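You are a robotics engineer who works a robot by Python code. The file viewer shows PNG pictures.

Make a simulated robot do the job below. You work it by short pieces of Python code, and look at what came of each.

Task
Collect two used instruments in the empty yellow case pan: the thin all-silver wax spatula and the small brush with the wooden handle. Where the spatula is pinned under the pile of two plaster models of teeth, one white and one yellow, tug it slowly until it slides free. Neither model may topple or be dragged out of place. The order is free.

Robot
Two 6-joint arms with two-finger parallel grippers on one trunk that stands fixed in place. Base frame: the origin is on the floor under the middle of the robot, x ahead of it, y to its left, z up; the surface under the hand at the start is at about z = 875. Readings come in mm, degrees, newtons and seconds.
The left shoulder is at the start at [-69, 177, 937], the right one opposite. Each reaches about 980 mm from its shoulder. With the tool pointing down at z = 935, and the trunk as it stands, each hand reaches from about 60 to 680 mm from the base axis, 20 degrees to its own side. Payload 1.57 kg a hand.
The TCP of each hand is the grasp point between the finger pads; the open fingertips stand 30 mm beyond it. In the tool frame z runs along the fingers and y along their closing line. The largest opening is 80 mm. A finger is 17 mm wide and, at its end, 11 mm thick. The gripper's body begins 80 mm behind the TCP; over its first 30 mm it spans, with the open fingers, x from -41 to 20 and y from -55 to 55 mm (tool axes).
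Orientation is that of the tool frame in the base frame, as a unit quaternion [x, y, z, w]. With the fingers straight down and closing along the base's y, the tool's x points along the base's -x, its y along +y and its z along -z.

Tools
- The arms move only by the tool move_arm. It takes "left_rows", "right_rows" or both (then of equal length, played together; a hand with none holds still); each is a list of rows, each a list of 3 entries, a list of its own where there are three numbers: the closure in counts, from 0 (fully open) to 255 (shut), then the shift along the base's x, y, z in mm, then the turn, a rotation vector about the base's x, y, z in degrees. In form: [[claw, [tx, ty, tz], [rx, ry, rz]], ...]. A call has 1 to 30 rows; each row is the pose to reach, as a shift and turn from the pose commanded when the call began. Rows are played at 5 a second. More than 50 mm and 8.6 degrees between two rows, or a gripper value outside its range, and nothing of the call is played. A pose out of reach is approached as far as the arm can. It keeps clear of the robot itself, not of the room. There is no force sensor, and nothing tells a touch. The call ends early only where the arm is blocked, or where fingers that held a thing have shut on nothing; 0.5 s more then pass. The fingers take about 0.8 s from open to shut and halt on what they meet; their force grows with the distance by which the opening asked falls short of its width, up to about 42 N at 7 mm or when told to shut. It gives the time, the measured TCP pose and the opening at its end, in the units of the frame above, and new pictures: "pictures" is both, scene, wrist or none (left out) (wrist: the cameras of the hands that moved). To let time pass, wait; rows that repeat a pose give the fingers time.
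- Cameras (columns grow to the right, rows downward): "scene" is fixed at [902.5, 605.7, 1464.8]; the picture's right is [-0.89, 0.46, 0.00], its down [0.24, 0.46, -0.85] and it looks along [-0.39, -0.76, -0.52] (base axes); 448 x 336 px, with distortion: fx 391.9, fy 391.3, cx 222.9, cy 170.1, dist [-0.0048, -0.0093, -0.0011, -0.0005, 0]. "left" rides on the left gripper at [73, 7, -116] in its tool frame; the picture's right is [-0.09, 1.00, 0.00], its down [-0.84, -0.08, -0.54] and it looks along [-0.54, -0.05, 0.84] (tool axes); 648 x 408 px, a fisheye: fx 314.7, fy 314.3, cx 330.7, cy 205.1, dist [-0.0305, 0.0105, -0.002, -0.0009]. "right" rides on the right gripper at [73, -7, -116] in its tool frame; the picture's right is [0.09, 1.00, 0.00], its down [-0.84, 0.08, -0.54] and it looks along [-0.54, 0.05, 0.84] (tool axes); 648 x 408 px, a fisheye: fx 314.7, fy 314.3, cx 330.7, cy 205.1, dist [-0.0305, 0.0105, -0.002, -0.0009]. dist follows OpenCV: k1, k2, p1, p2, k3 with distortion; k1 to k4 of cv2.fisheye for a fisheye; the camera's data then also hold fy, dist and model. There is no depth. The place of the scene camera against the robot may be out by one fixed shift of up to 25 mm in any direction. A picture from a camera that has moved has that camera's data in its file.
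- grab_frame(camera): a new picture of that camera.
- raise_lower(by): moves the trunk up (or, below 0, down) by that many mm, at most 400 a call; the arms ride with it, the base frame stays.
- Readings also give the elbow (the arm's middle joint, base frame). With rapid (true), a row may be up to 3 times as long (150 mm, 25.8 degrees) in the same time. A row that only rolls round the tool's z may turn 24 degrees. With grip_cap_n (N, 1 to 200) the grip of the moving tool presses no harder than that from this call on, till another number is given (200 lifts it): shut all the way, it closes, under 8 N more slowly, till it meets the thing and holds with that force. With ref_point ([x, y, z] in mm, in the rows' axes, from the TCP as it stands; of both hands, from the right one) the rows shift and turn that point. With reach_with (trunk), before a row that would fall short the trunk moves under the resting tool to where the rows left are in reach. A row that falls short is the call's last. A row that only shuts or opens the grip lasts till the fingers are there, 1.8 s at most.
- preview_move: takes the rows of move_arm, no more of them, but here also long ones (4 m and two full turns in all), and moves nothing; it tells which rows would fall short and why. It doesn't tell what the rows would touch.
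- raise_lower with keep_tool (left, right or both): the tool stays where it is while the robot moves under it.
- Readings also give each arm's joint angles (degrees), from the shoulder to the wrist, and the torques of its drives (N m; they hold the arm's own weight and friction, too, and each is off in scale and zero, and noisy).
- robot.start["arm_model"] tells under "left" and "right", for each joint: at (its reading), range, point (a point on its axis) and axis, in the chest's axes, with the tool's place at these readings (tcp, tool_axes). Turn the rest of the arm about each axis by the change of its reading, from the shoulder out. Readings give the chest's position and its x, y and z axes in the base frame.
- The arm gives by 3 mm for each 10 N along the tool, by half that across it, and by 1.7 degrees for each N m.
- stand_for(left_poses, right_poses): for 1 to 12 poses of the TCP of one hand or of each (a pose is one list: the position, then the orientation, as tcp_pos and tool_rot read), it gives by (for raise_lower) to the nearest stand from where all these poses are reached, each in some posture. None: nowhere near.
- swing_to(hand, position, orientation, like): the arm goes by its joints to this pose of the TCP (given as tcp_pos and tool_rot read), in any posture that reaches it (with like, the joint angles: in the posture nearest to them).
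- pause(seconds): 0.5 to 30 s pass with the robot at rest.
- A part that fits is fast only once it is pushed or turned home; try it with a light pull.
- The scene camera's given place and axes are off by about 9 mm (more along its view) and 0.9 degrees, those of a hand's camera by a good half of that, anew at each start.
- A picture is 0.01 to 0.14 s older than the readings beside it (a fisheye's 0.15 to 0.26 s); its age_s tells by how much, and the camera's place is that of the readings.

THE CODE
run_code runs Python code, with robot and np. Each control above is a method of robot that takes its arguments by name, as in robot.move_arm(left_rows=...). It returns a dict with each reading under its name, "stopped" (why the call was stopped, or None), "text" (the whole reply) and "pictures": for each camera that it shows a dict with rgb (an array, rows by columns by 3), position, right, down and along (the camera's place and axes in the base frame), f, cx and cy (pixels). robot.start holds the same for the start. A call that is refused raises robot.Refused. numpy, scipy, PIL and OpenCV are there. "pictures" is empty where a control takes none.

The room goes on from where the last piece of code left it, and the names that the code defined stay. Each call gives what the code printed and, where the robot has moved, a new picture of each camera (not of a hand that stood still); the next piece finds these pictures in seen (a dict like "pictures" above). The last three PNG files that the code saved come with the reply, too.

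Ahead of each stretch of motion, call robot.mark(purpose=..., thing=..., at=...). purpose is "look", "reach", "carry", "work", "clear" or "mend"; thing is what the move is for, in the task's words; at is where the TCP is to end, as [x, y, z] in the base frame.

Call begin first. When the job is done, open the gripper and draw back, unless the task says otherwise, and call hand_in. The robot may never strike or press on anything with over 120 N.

Request:
begin()

```text
The code runs in /workdir/runs/start0.
clock: 0.0
left_tcp_pos: [449.4, 161.8, 1120.9]
left_tool_rot: [0.0, 1.0, 0.0, 0.001]
left_gripper_width: 80.0
left_joint angles: [-2.0, 10.4, 0.0, 61.7, -0.3, 80.0, 2.0]
left_joint torques: [0.25, -18.6, 1.65, -10.23, -0.17, -0.07, -0.19]
left_elbow: [51.2, 172.2, 1256.1]
right_tcp_pos: [535.0, -227.8, 1091.9]
right_tool_rot: [-0.001, 1.0, 0.0, 0.001]
right_gripper_width: 80.2
right_joint angles: [5.6, 29.2, 0.0, 56.7, 1.0, 80.0, -5.7]
right_joint torques: [3.11, -28.94, 0.32, -13.15, -0.11, 0.18, -0.6]
right_elbow: [150.7, -194.3, 1204.3]
trunk travel left (down, up): [-221.0, 107.0]
chest position: [-99.3, 0.6, 942.4]
chest axes: [[0.9848, 0.0004, -0.1739], [-0.0004, 1.0, 0.0], [0.1739, 0.0001, 0.9848]]
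at 0 s; pictures: scene, right, left
```

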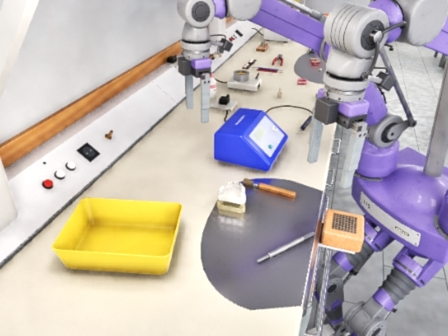

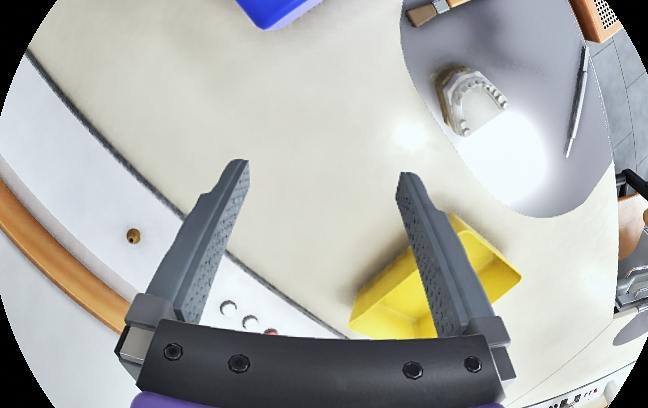

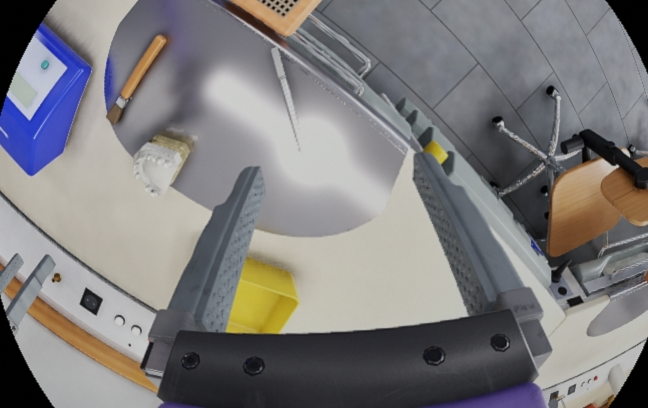

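```python
from PIL import Image
import cv2
S=robot.start
print(S.keys())
for k,p in S['pictures'].items():
    print(k,{a:b for a,b in p.items() if a!='rgb'})
    Image.fromarray(p['rgb']).resize((p['rgb'].shape[1]*3,p['rgb'].shape[0]*3),Image.LANCZOS).save(f'{k}0.png')
print(S['arm_model'])
```

```text
dict_keys(['stopped', 'text', 'clock', 'left_tcp_pos', 'left_tool_rot', 'left_gripper_width', 'left_joint angles', 'left_joint torques', 'left_elbow', 'right_tcp_pos', 'right_tool_rot', 'right_gripper_width', 'right_joint angles', 'right_joint torques', 'right_elbow', 'trunk travel left (down, up)', 'chest position', 'chest axes', 'pictures', 'arm_model'])
scene {'position': array([ 902.5,  605.7, 1464.8]), 'right': array([-0.888 ,  0.4599,  0.    ]), 'down': array([ 0.2392,  0.4618, -0.8541]), 'along': array([-0.3928, -0.7584, -0.5201]), 'f': 391.9, 'cx': 222.9, 'cy': 170.1, 'fy': 391.3, 'dist': array([-0.0048, -0.0093, -0.0011, -0.0005,  0.    ]), 'model': 'radial', 'age_s': 0.097}
right {'position': array([ 462.1, -234. , 1206.1]), 'right': array([-9.220e-02,  9.958e-01,  3.000e-04]), 'down': array([0.8364, 0.0772, 0.5426]), 'along': array([ 0.5403,  0.0502, -0.8399]), 'f': 314.7, 'cx': 330.7, 'cy': 205.1, 'fy': 314.3, 'dist': array([-0.0305,  0.0105, -0.002 , -0.0009]), 'model': 'fisheye', 'age_s': 0.185}
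left {'position': array([ 375.7,  168. , 1237.4]), 'right': array([ 9.040e-02,  9.959e-01, -4.000e-04]), 'down': array([ 0.8368, -0.0757,  0.5423]), 'along': array([ 0.54  , -0.0493, -0.8402]), 'f': 314.7, 'cx': 330.7, 'cy': 205.1, 'fy': 314.3, 'dist': array([-0.0305,  0.0105, -0.002 , -0.0009]), 'model': 'fisheye', 'age_s': 0.207}
{'left': {'at': [-1.97, 10.39, 0.0, 61.72, -0.34, 79.99, 2.02], 'range': [[-129.0, 129.0], [-52.0, 84.0], [0.0, 0.0], [28.0, 167.0], [-164.0, 164.0], [-115.0, 115.0], [-172.0, 172.0]], 'point': [[30.0, 176.6, -161.9], [30.0, 176.6, 0.0], [48.6, 175.9, 101.3], [91.9, 174.4, 337.6], [370.7, 164.8, 487.6], [470.7, 161.4, 487.6], [482.0, 161.4, 423.6]], 'axis': [[0.0, 0.0, 1.0], [0.0, 0.0, 0.0], [0.0, 0.0, 0.0], [0.0, 0.0, 0.0], [-0.9994, 0.0344, 0.0], [0.0344, 0.9994, 0.006], [-0.1739, 0.0001, 0.9848]], 'slides': [False, False, False, False, False, False, False], 'tcp': [508.9, 161.4, 271.0], 'tool_axes': [[-0.9848, -0.0004, -0.1739], [-0.0004, 1.0, -0.0001], [0.1739, -0.0001, -0.9848]]}, 'right': {'at': [5.58, 29.15, 0.0, 56.7, 1.0, 80.02, -5.7], 'range': [[-129.0, 129.0], [-52.0, 84.0], [0.0, 0.0], [28.0, 167.0], [-164.0, 164.0], [-115.0, 115.0], [-172.0, 172.0]], 'point': [[30.0, -176.6, -161.9], [30.0, -176.6, 0.0], [79.9, -181.4, 89.9], [196.4, -192.8, 299.7], [459.9, -218.5, 473.7], [559.5, -228.3, 473.7], [570.8, -228.2, 409.7]], 'axis': [[0.0, 0.0, -1.0], [0.0, 0.0, 0.0], [0.0, 0.0, 0.0], [0.0, 0.0, 0.0], [0.9953, -0.0972, 0.0], [0.0972, 0.9951, 0.0174], [0.1742, 0.0002, -0.9847]], 'slides': [False, False, False, False, False, False, False], 'tcp': [597.8, -228.2, 257.0], 'tool_axes': [[-0.9847, -0.0006, -0.1742], [-0.0006, 1.0, 0.0001], [0.1742, 0.0002, -0.9847]]}}
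at 0 s; pictures: scene0.png, right0.png, left0.png
```

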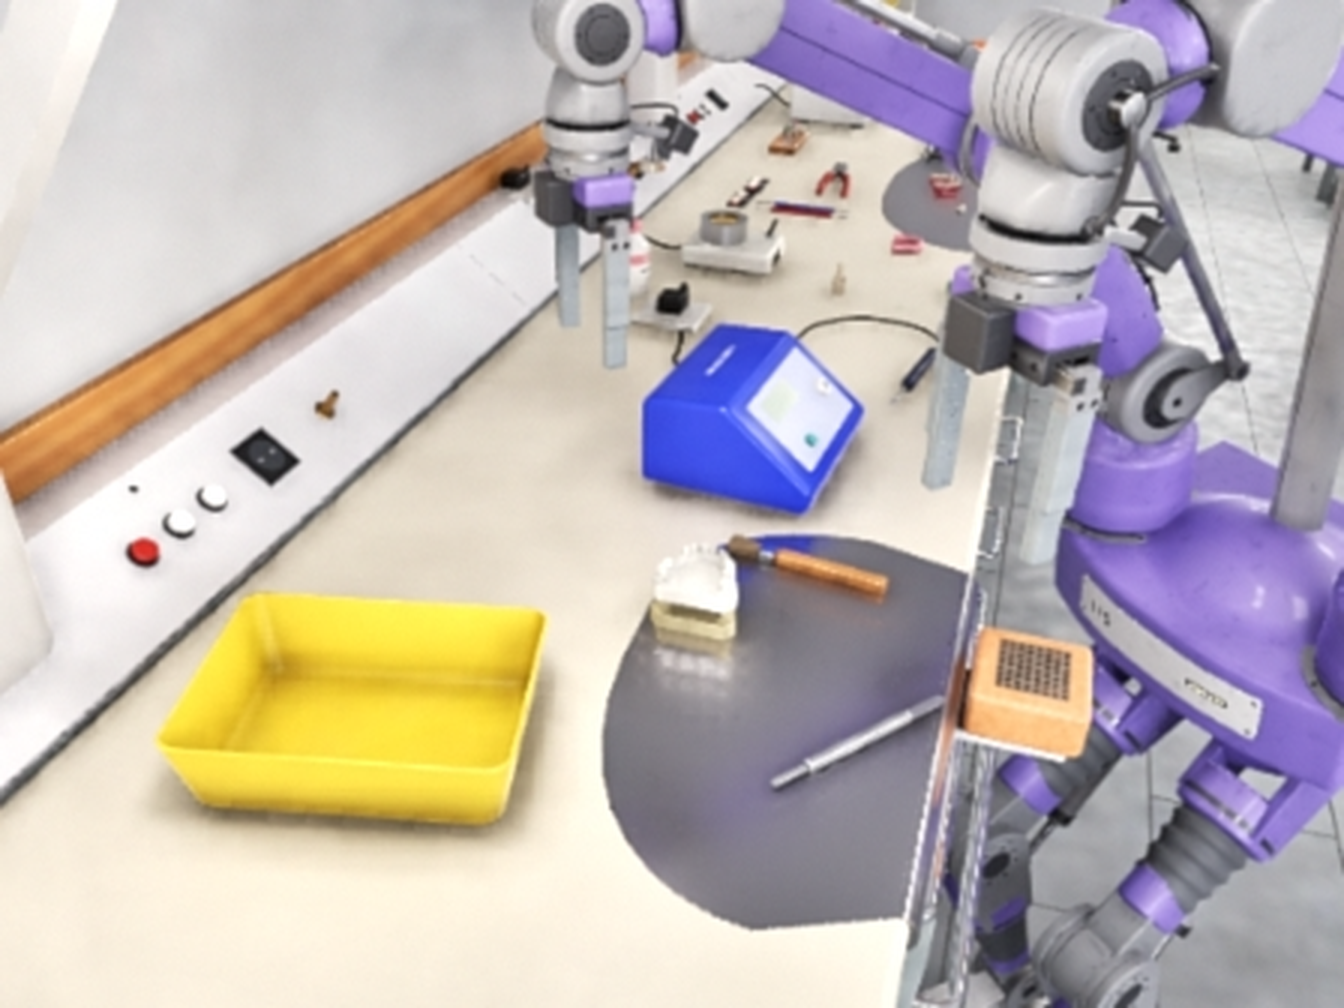

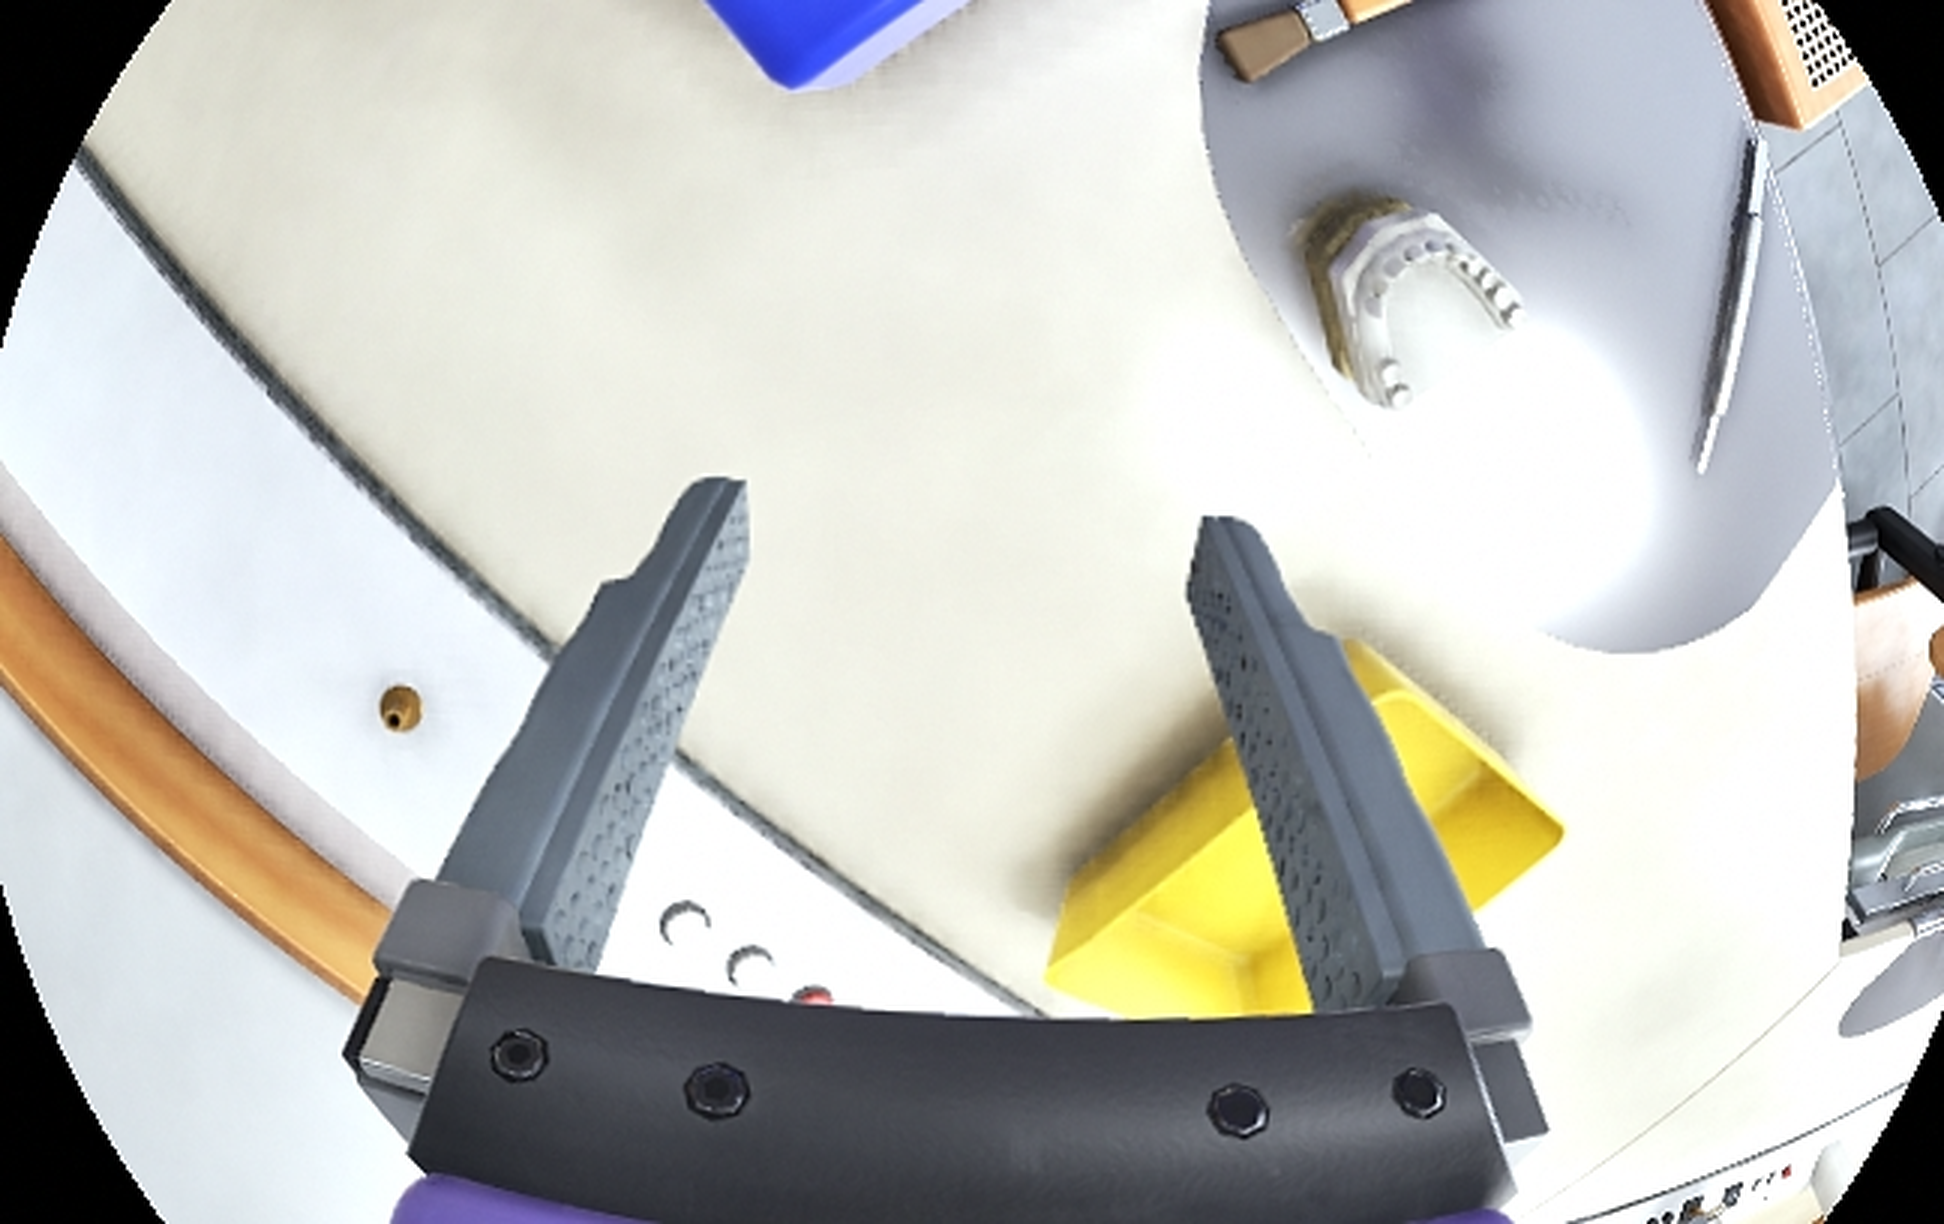

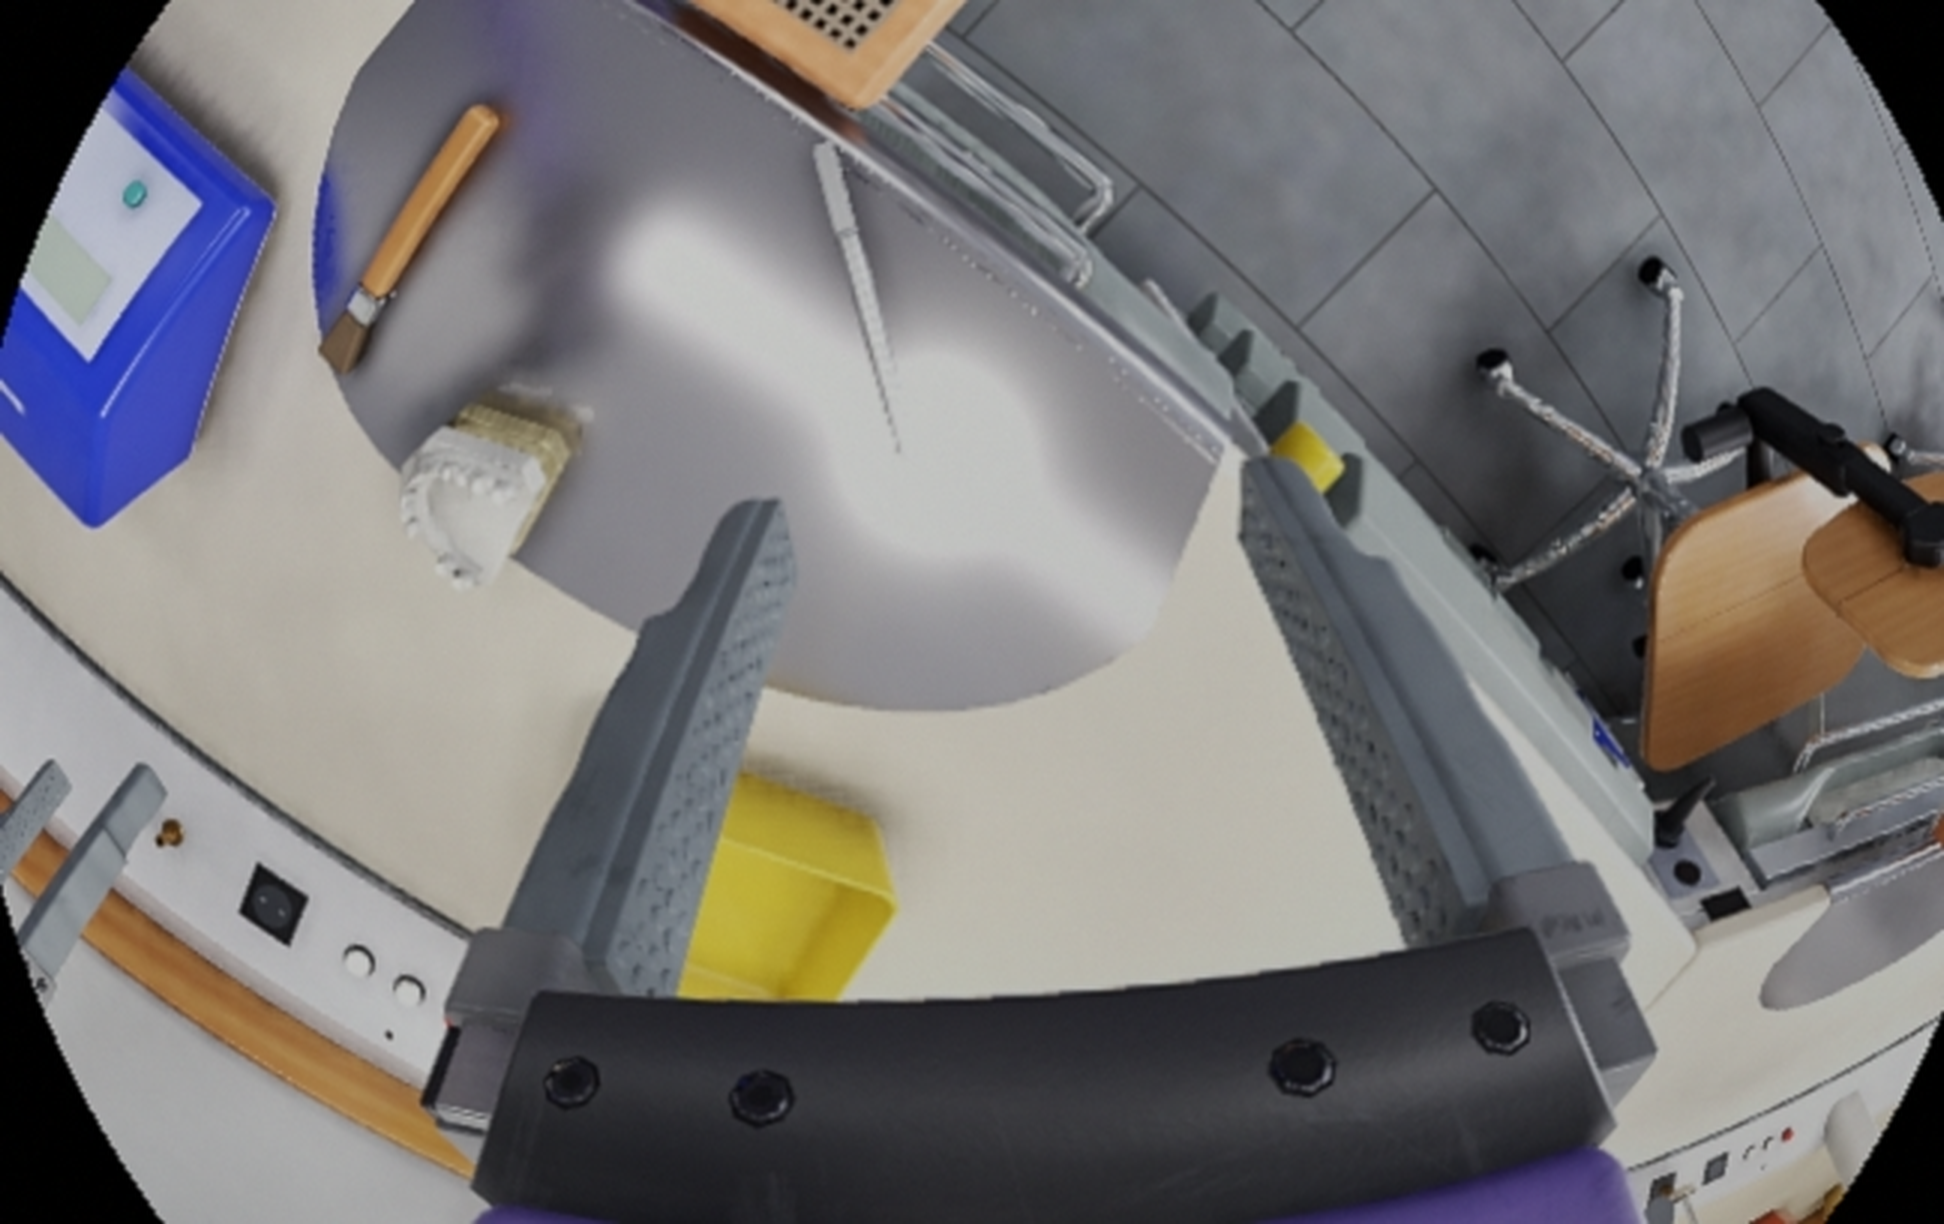

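```python
from scipy.spatial.transform import Rotation as R
def KD(p):
    return np.array([[p['f'],0,p['cx']],[0,p['fy'],p['cy']],[0,0,1.]]),np.array(p['dist'],float)
def axes(p):
    return np.array([p['right'],p['down'],p['along']],float)
def proj(p,P):
    P=np.asarray(P,float).reshape(-1,3)
    c=(P-p['position'])@axes(p).T
    K,D=KD(p)
    if p['model']=='fisheye':
        r=np.hypot(c[:,0],c[:,1])+1e-9; th=np.arctan2(r,c[:,2])
        td=th*(1+D[0]*th**2+D[1]*th**4+D[2]*th**6+D[3]*th**8)
        return np.c_[K[0,0]*td*c[:,0]/r+K[0,2],K[1,1]*td*c[:,1]/r+K[1,2]]
    uv,_=cv2.projectPoints(c,np.zeros(3),np.zeros(3),K,D)
    return uv.reshape(-1,2)
def ray(p,uv):
    K,D=KD(p)
    if p['model']=='fisheye':
        x=(uv[0]-K[0,2])/K[0,0];y=(uv[1]-K[1,2])/K[1,1];td=np.hypot(x,y)+1e-12;th=td
        for i in range(30): th=td/(1+D[0]*th**2+D[1]*th**4+D[2]*th**6+D[3]*th**8)
        c=np.array([np.sin(th)*x/td,np.sin(th)*y/td,np.cos(th)])
    else:
        n=cv2.undistortPoints(np.array([[uv]],float),K,D).ravel();c=np.array([n[0],n[1],1]);c/=np.linalg.norm(c)
    return c@axes(p)
def onz(p,uv,z=875):
    d=ray(p,uv);o=p['position'];return o+d*(z-o[2])/d[2]
def tri(obs):
    A=np.zeros((3,3));b=np.zeros(3)
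    for p,uv in obs:
        d=ray(p,uv);M=np.eye(3)-np.outer(d,d);A+=M;b+=M@p['position']
    X=np.linalg.solve(A,b)
    return X.round(1),[round(float(np.linalg.norm(np.cross(ray(p,uv),X-p['position']))),1) for p,uv in obs]
def ortho(p,xr,yr,z=875,s=2,name=None,grid=50):
    # up = +x, left = +y
    xs=np.arange(xr[1],xr[0],-1/s);ys=np.arange(yr[1],yr[0],-1/s)
    Y,X=np.meshgrid(ys,xs)
    uv=proj(p,np.c_[X.ravel(),Y.ravel(),np.full(X.size,z)]).astype(np.float32).reshape(X.shape+(2,))
    im=cv2.remap(p['rgb'],uv[...,0],uv[...,1],cv2.INTER_CUBIC).copy()
    if grid:
        for x in range(int(np.ceil(xr[0]/grid)*grid),int(xr[1]),grid):
            r=int((xr[1]-x)*s);cv2.line(im,(0,r),(12,r),(255,0,0),1);cv2.putText(im,str(x),(14,r+4),0,0.4,(255,0,0),1)
            for y in range(int(np.ceil(yr[0]/grid)*grid),int(yr[1]),grid):
                c=int((yr[1]-y)*s);cv2.drawMarker(im,(c,r),(255,0,0),cv2.MARKER_CROSS,6,1)
        for y in range(int(np.ceil(yr[0]/grid)*grid),int(yr[1]),grid):
            c=int((yr[1]-y)*s);cv2.putText(im,str(y),(c-12,12),0,0.4,(255,0,0),1)
    if name: Image.fromarray(im).save(name)
    return im
def crop(p,box,s,name):
    im=Image.fromarray(p['rgb']).crop(box);im=im.resize((im.width*s,im.height*s),Image.BICUBIC)
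    if name: im.save(name)
    return np.array(im)
P0=S['pictures']
for k in P0: ortho(P0[k],(200,800),(-300,350),name=f'o_{k}.png')
```

```text
at 0 s; pictures: o_scene.png, o_right.png, o_left.png
```

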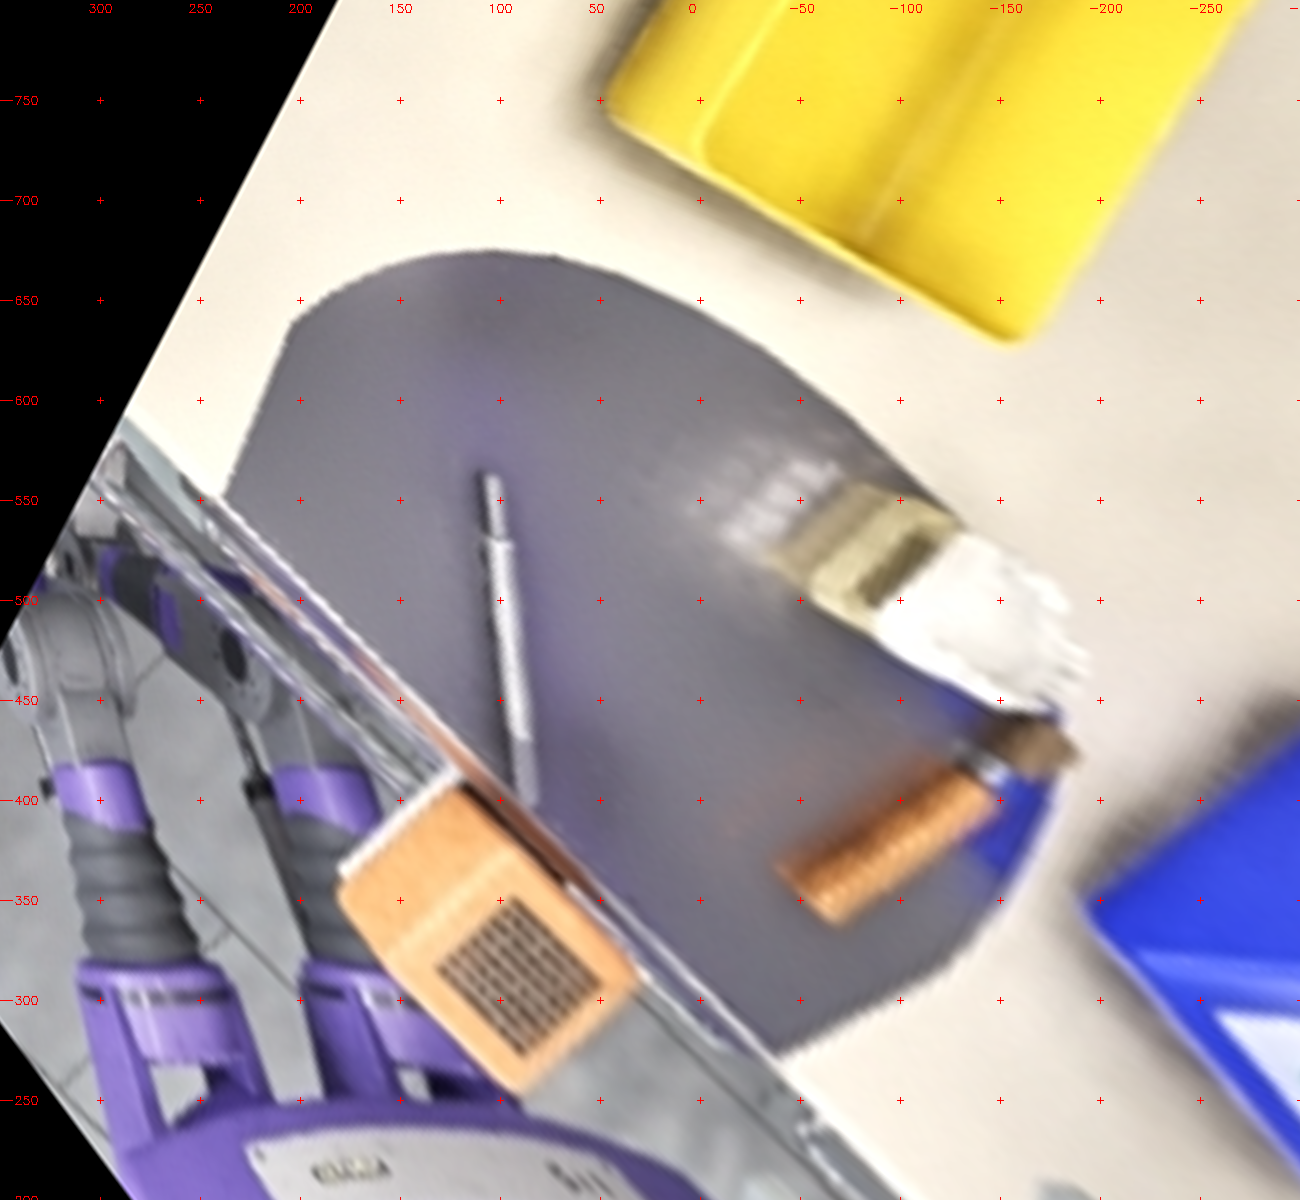

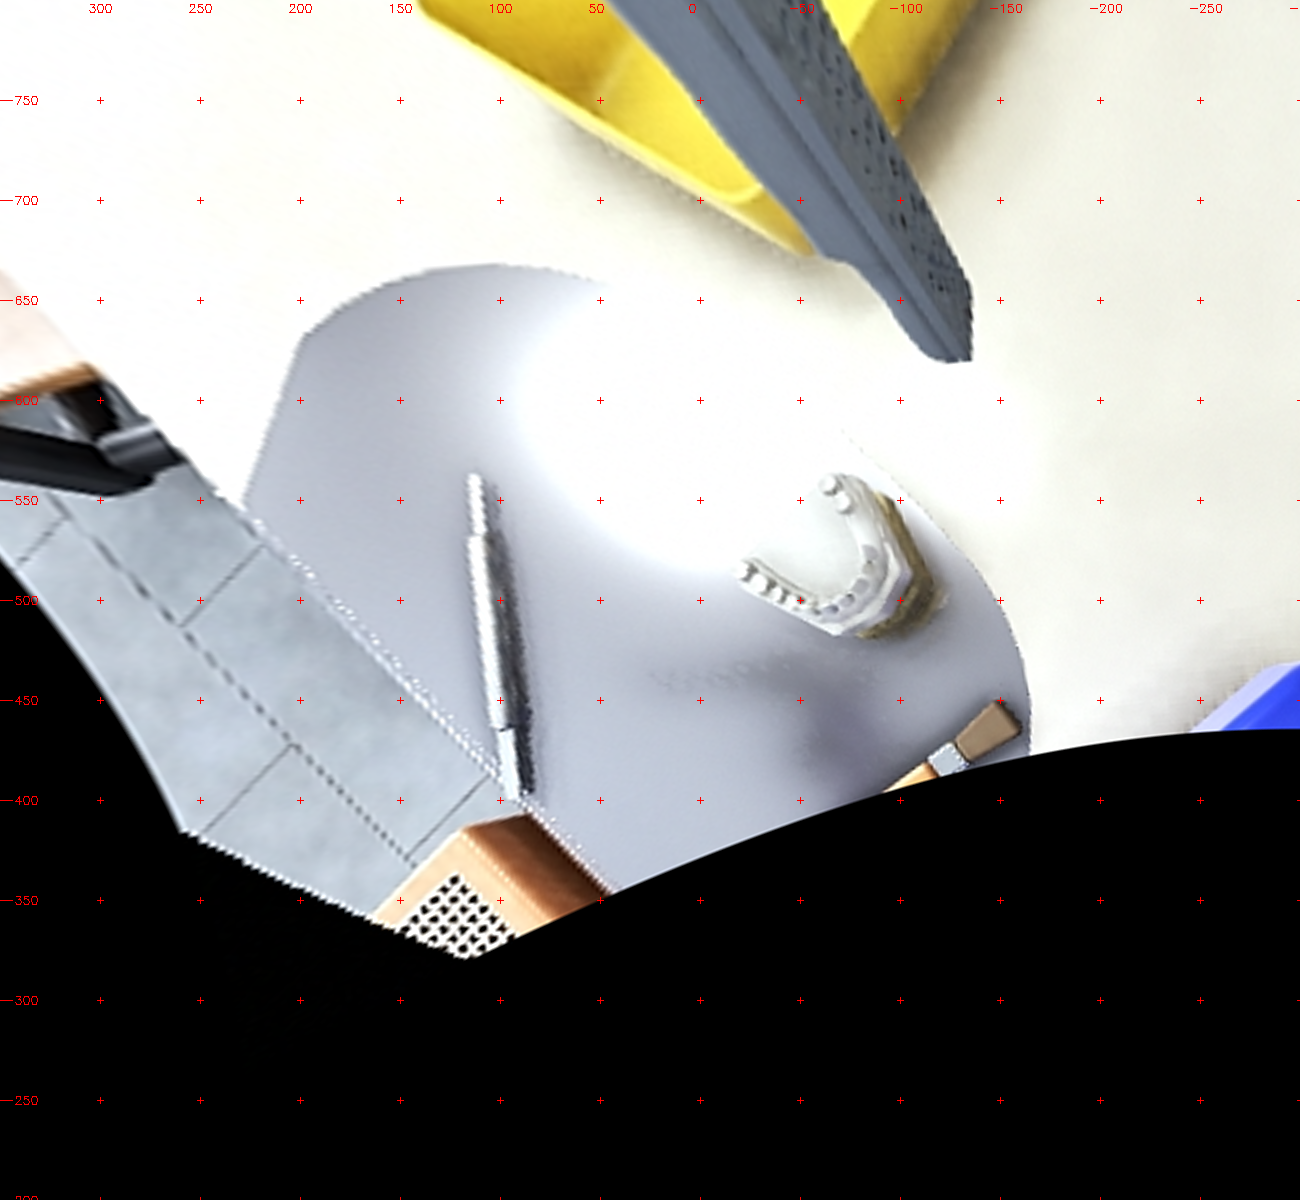

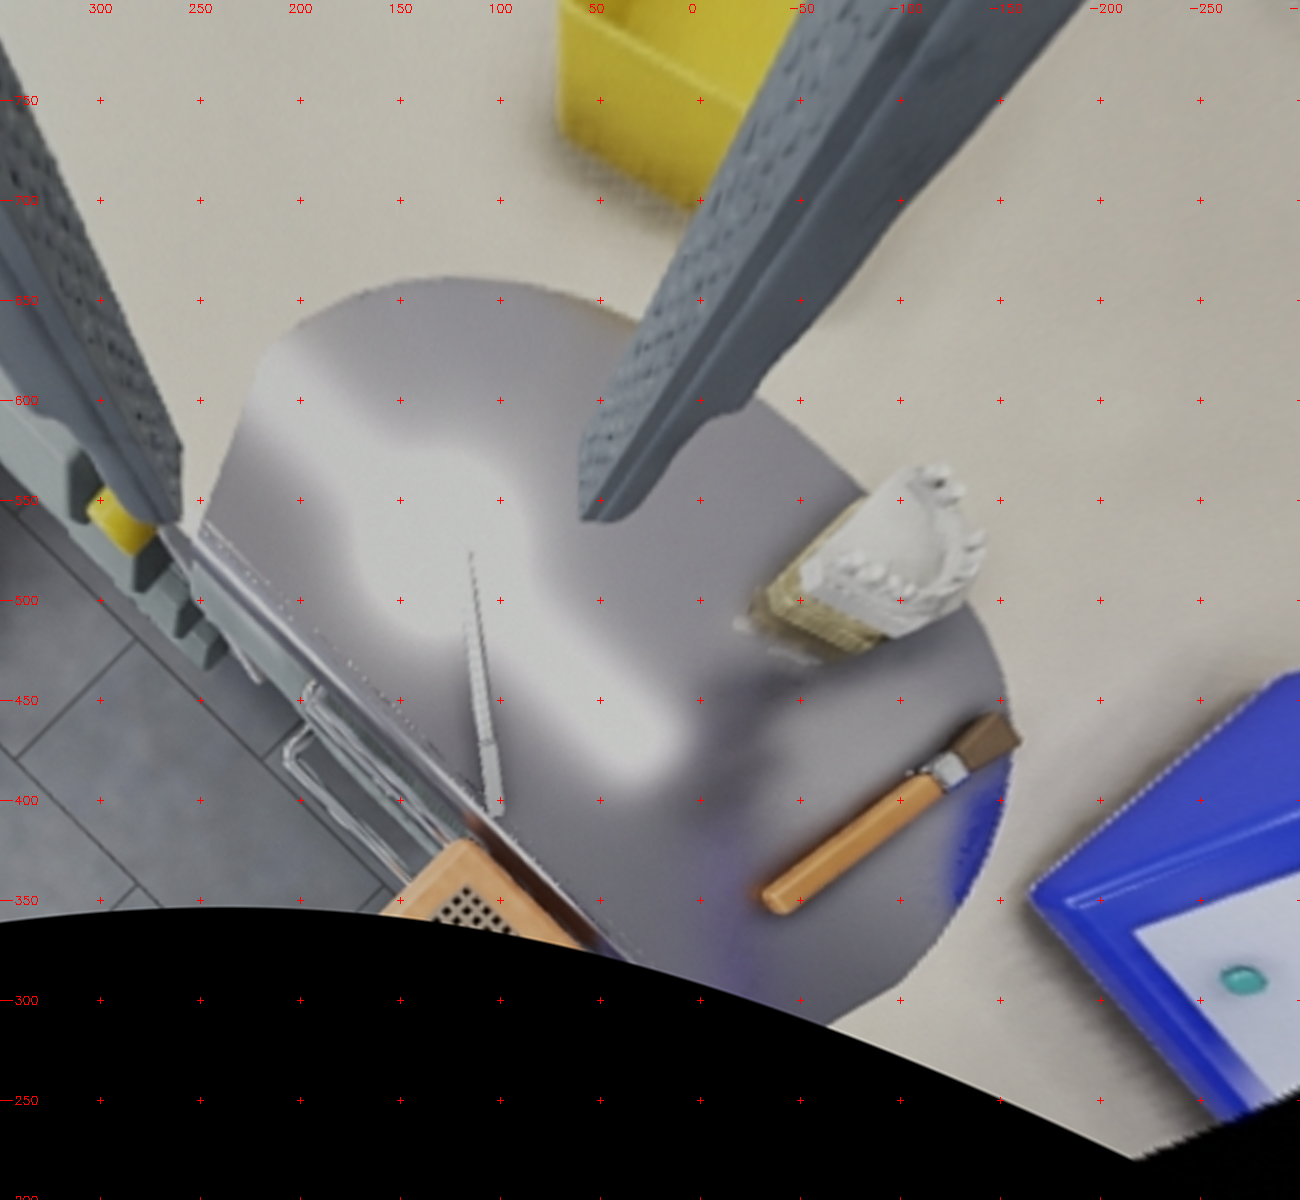

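```python
crop(P0['scene'],(190,160,340,280),8,'a.png')
crop(P0['scene'],(40,185,200,285),8,'b.png')
crop(P0['right'],(390,0,620,170),6,'c.png')
```

```text
at 0 s; pictures: a.png, b.png, c.png
```

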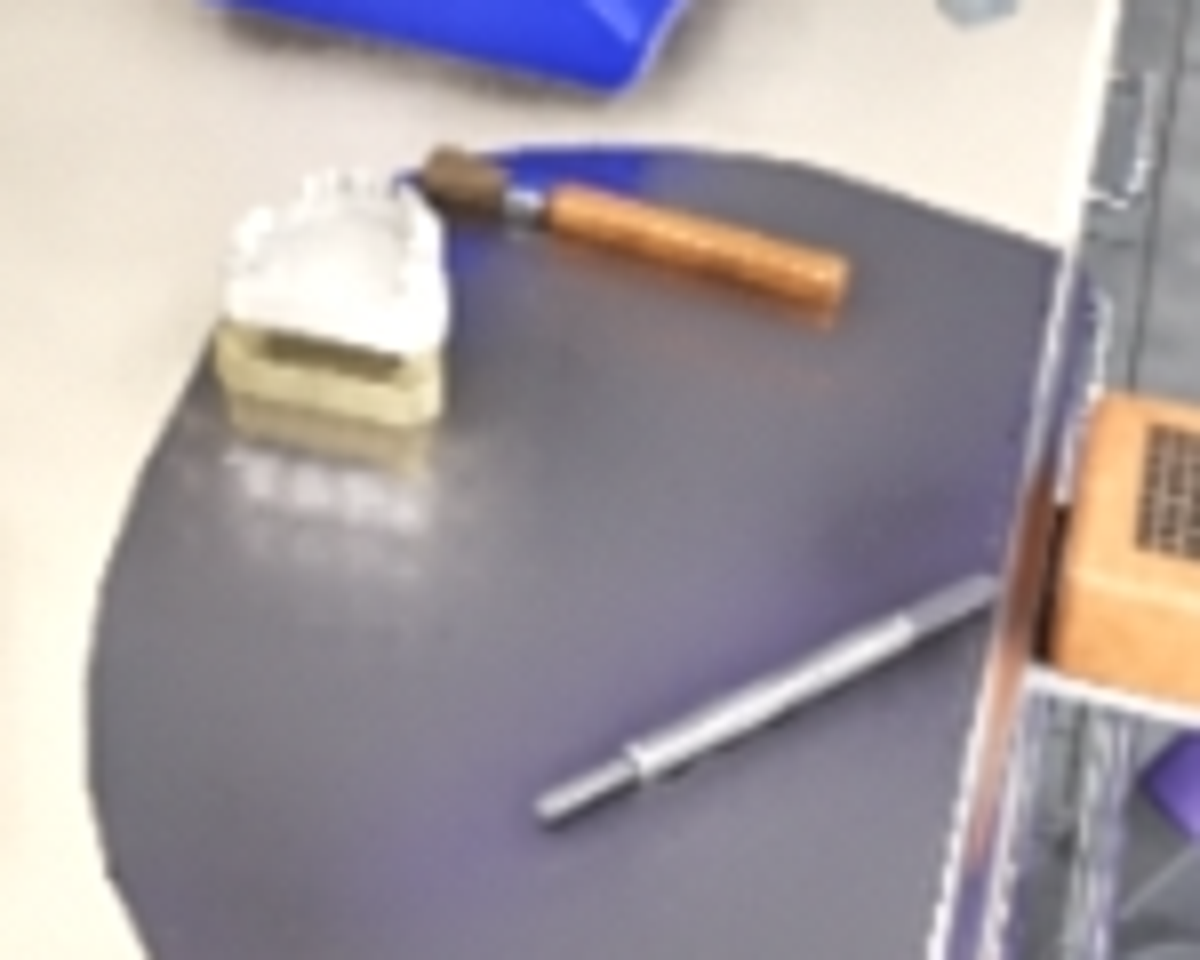

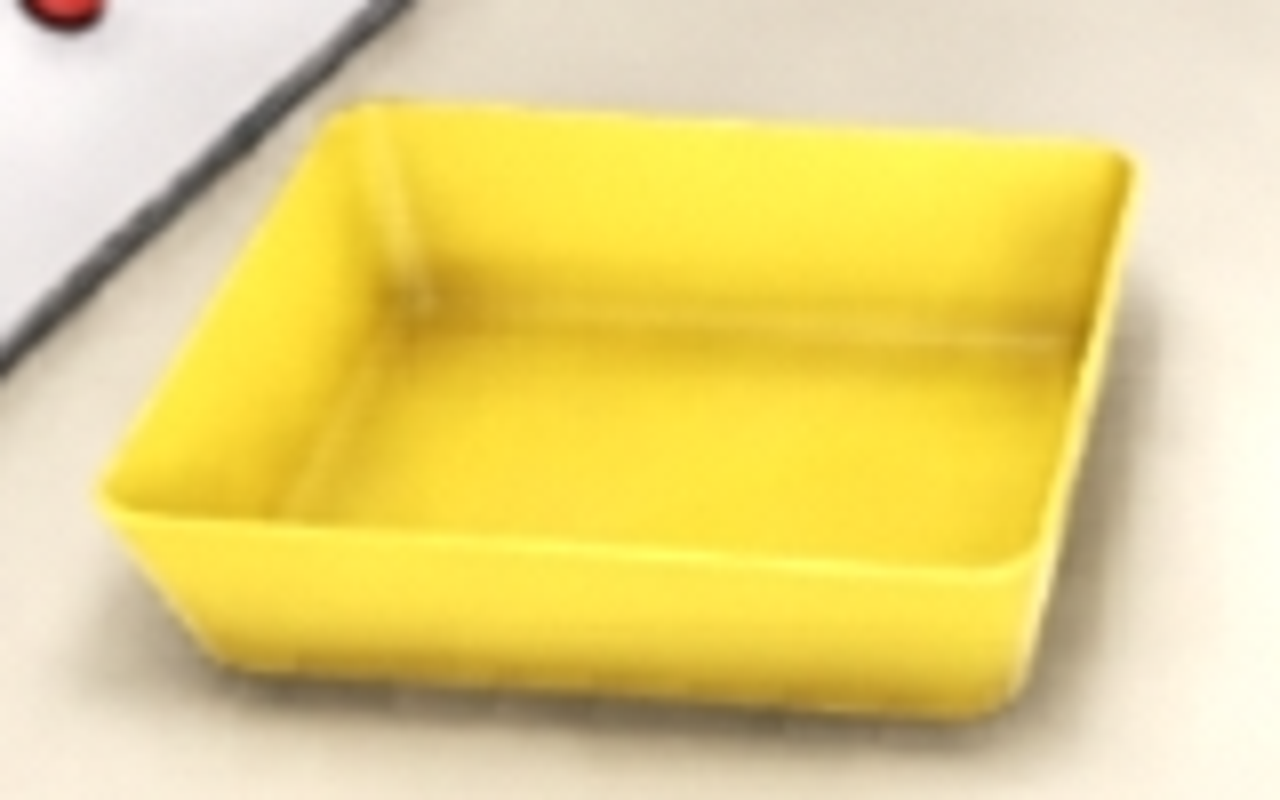

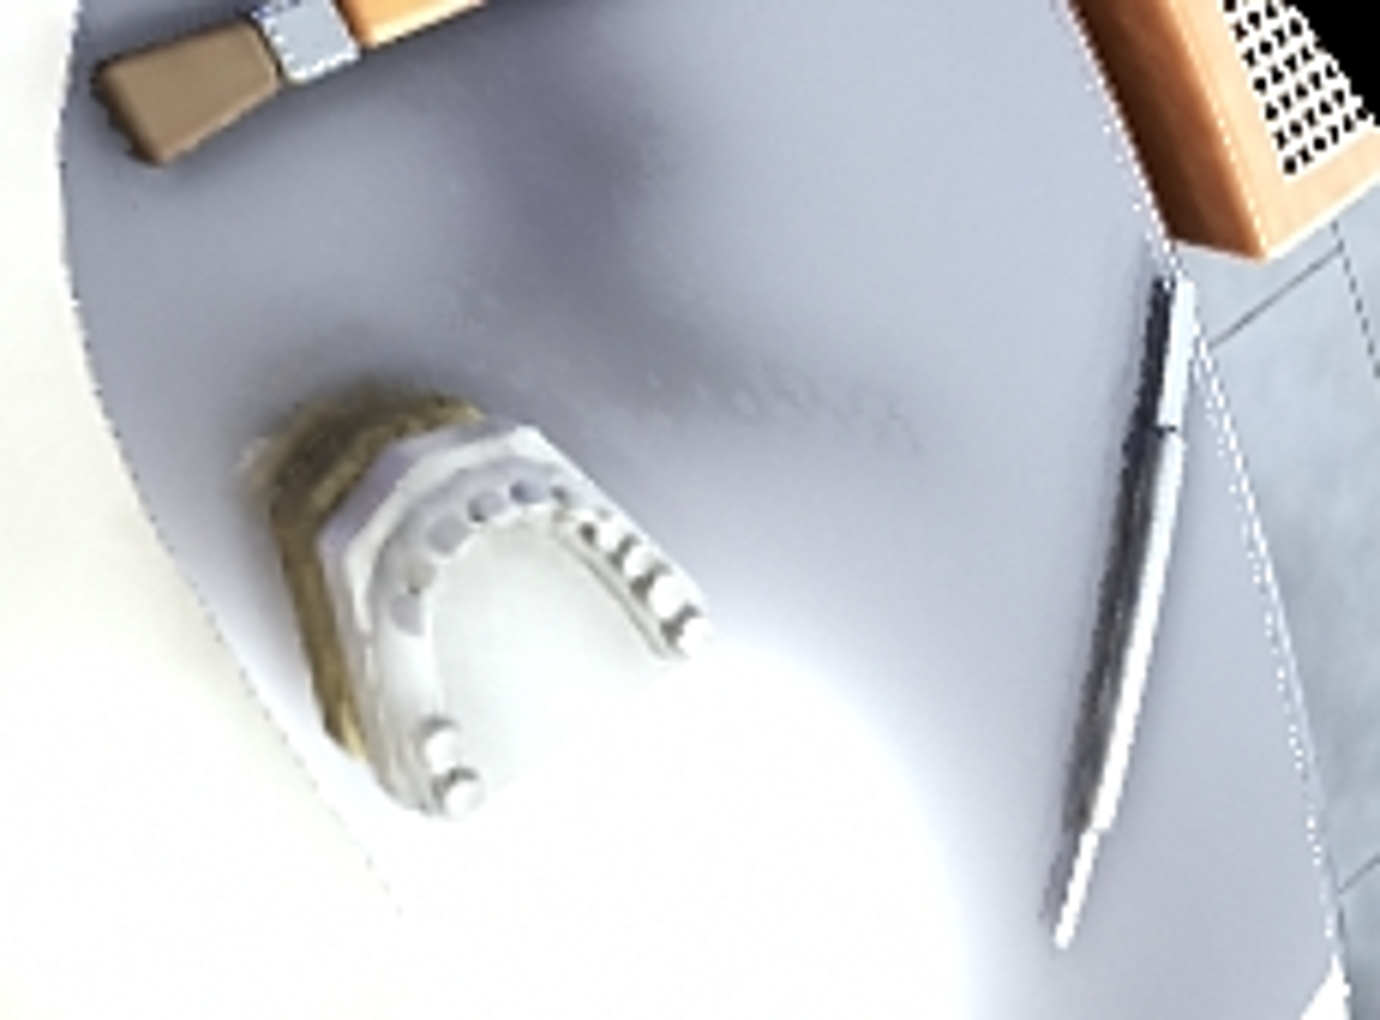

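```python
def toolpts(rd,h,pts):
    return np.array(rd[h+'_tcp_pos'])+R.from_quat(rd[h+'_tool_rot']).apply(pts)
def fingerpts(w):
    return np.array([[x,s*(w/2+t),30] for s in(-1,1) for x in(-8.5,8.5) for t in (0,11)])
def overlay(p,P,box,s,name,col=(255,0,0)):
    im=crop(p,box,s,None).copy()
    for u,v in proj(p,P):
        cv2.drawMarker(im,(int((u-box[0]+.5)*s),int((v-box[1]+.5)*s)),col,cv2.MARKER_CROSS,10,1)
    Image.fromarray(im).save(name)
overlay(P0['left'],toolpts(S,'left',fingerpts(80)),(200,120,480,240),5,'a.png')
overlay(P0['right'],toolpts(S,'right',fingerpts(80)),(190,120,470,240),5,'b.png')
overlay(P0['scene'],np.r_[toolpts(S,'right',fingerpts(80)),toolpts(S,'left',fingerpts(80))],(170,60,380,200),6,'c.png')
sc,l,r=P0['scene'],P0['left'],P0['right']
def q(x,y,s=3,o=(0,0)): return (x/s+o[0]-.5,y/s+o[1]-.5)
print('spat near',tri([(sc,q(992,585,8,(190,160))),(l,q(824,145)),(r,q(1182,282,6,(390,0)))]),tri([(l,q(824,145)),(r,q(1182,282,6,(390,0)))]))
print('spat step',tri([(sc,q(910,626,8,(190,160))),(l,q(848,235)),(r,q(1170,432,6,(390,0)))]),tri([(l,q(848,235)),(r,q(1170,432,6,(390,0)))]))
print('ferrule',tri([(sc,q(522,203,8,(190,160))),(l,q(363,307)),(r,q(305,35,6,(390,0)))]),tri([(l,q(363,307)),(r,q(305,35,6,(390,0)))]))
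print('mat corner',tri([(sc,q(755,930)),(l,q(1146,640)),(r,q(1755,607))]),tri([(l,q(1146,640)),(r,q(1755,607))]))
print('pan rim near-left',tri([(sc,q(1030,570,8,(40,185))),(l,q(893,905)),(r,q(1563,832))]))
print('pan rim near-right',tri([(sc,q(1132,150,8,(40,185))),(r,q(1395,692))]))
print('pan rim far-right',tri([(sc,q(350,103,8,(40,185))),(r,q(1048,975))]))
for z in (925,935):
  print([onz(sc,q(*u,8,(40,185)),z).round() for u in [(1030,570),(1132,150),(350,103),(100,505)]])
print([onz(sc,q(*u,8,(40,185)),875).round() for u in [(1010,712),(1090,345),(425,310),(220,665)]])
```

```text
spat near (array([398.6,  95. , 874.6]), [7.5, 9.2, 3.0]) (array([396.5, 101.3, 865.3]), [3.3, 3.3])
spat step (array([433.8, 100. , 876.8]), [6.6, 8.1, 3.2]) (array([433.3, 105.9, 867.1]), [2.2, 2.2])
ferrule (array([ 419.7, -127.3,  881.1]), [7.9, 7.8, 1.4]) (array([ 417.4, -124.3,  874.5]), [2.3, 2.3])
mat corner (array([633.4, 210.4, 871.6]), [7.0, 7.4, 2.2]) (array([636.2, 218.2, 863.1]), [0.1, 0.1])
pan rim near-left (array([740.2,  76.7, 934.9]), [8.2, 7.9, 3.3])
pan rim near-right (array([655.2, -66.3, 943.7]), [4.5, 4.5])
pan rim far-right (array([ 844. , -177.6,  944.4]), [10.3, 10.3])
[array([737.,  55., 925.]), array([650., -94., 925.]), array([ 847., -223.,  925.]), array([936., -73., 925.])]
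[array([740.,  65., 935.]), array([654., -81., 935.]), array([ 848., -208.,  935.]), array([935., -61., 935.])]
[array([744.,  50., 875.]), array([673., -75., 875.]), array([ 842., -181.,  875.]), array([919., -59., 875.])]
at 0 s; pictures: a.png, b.png, c.png
```

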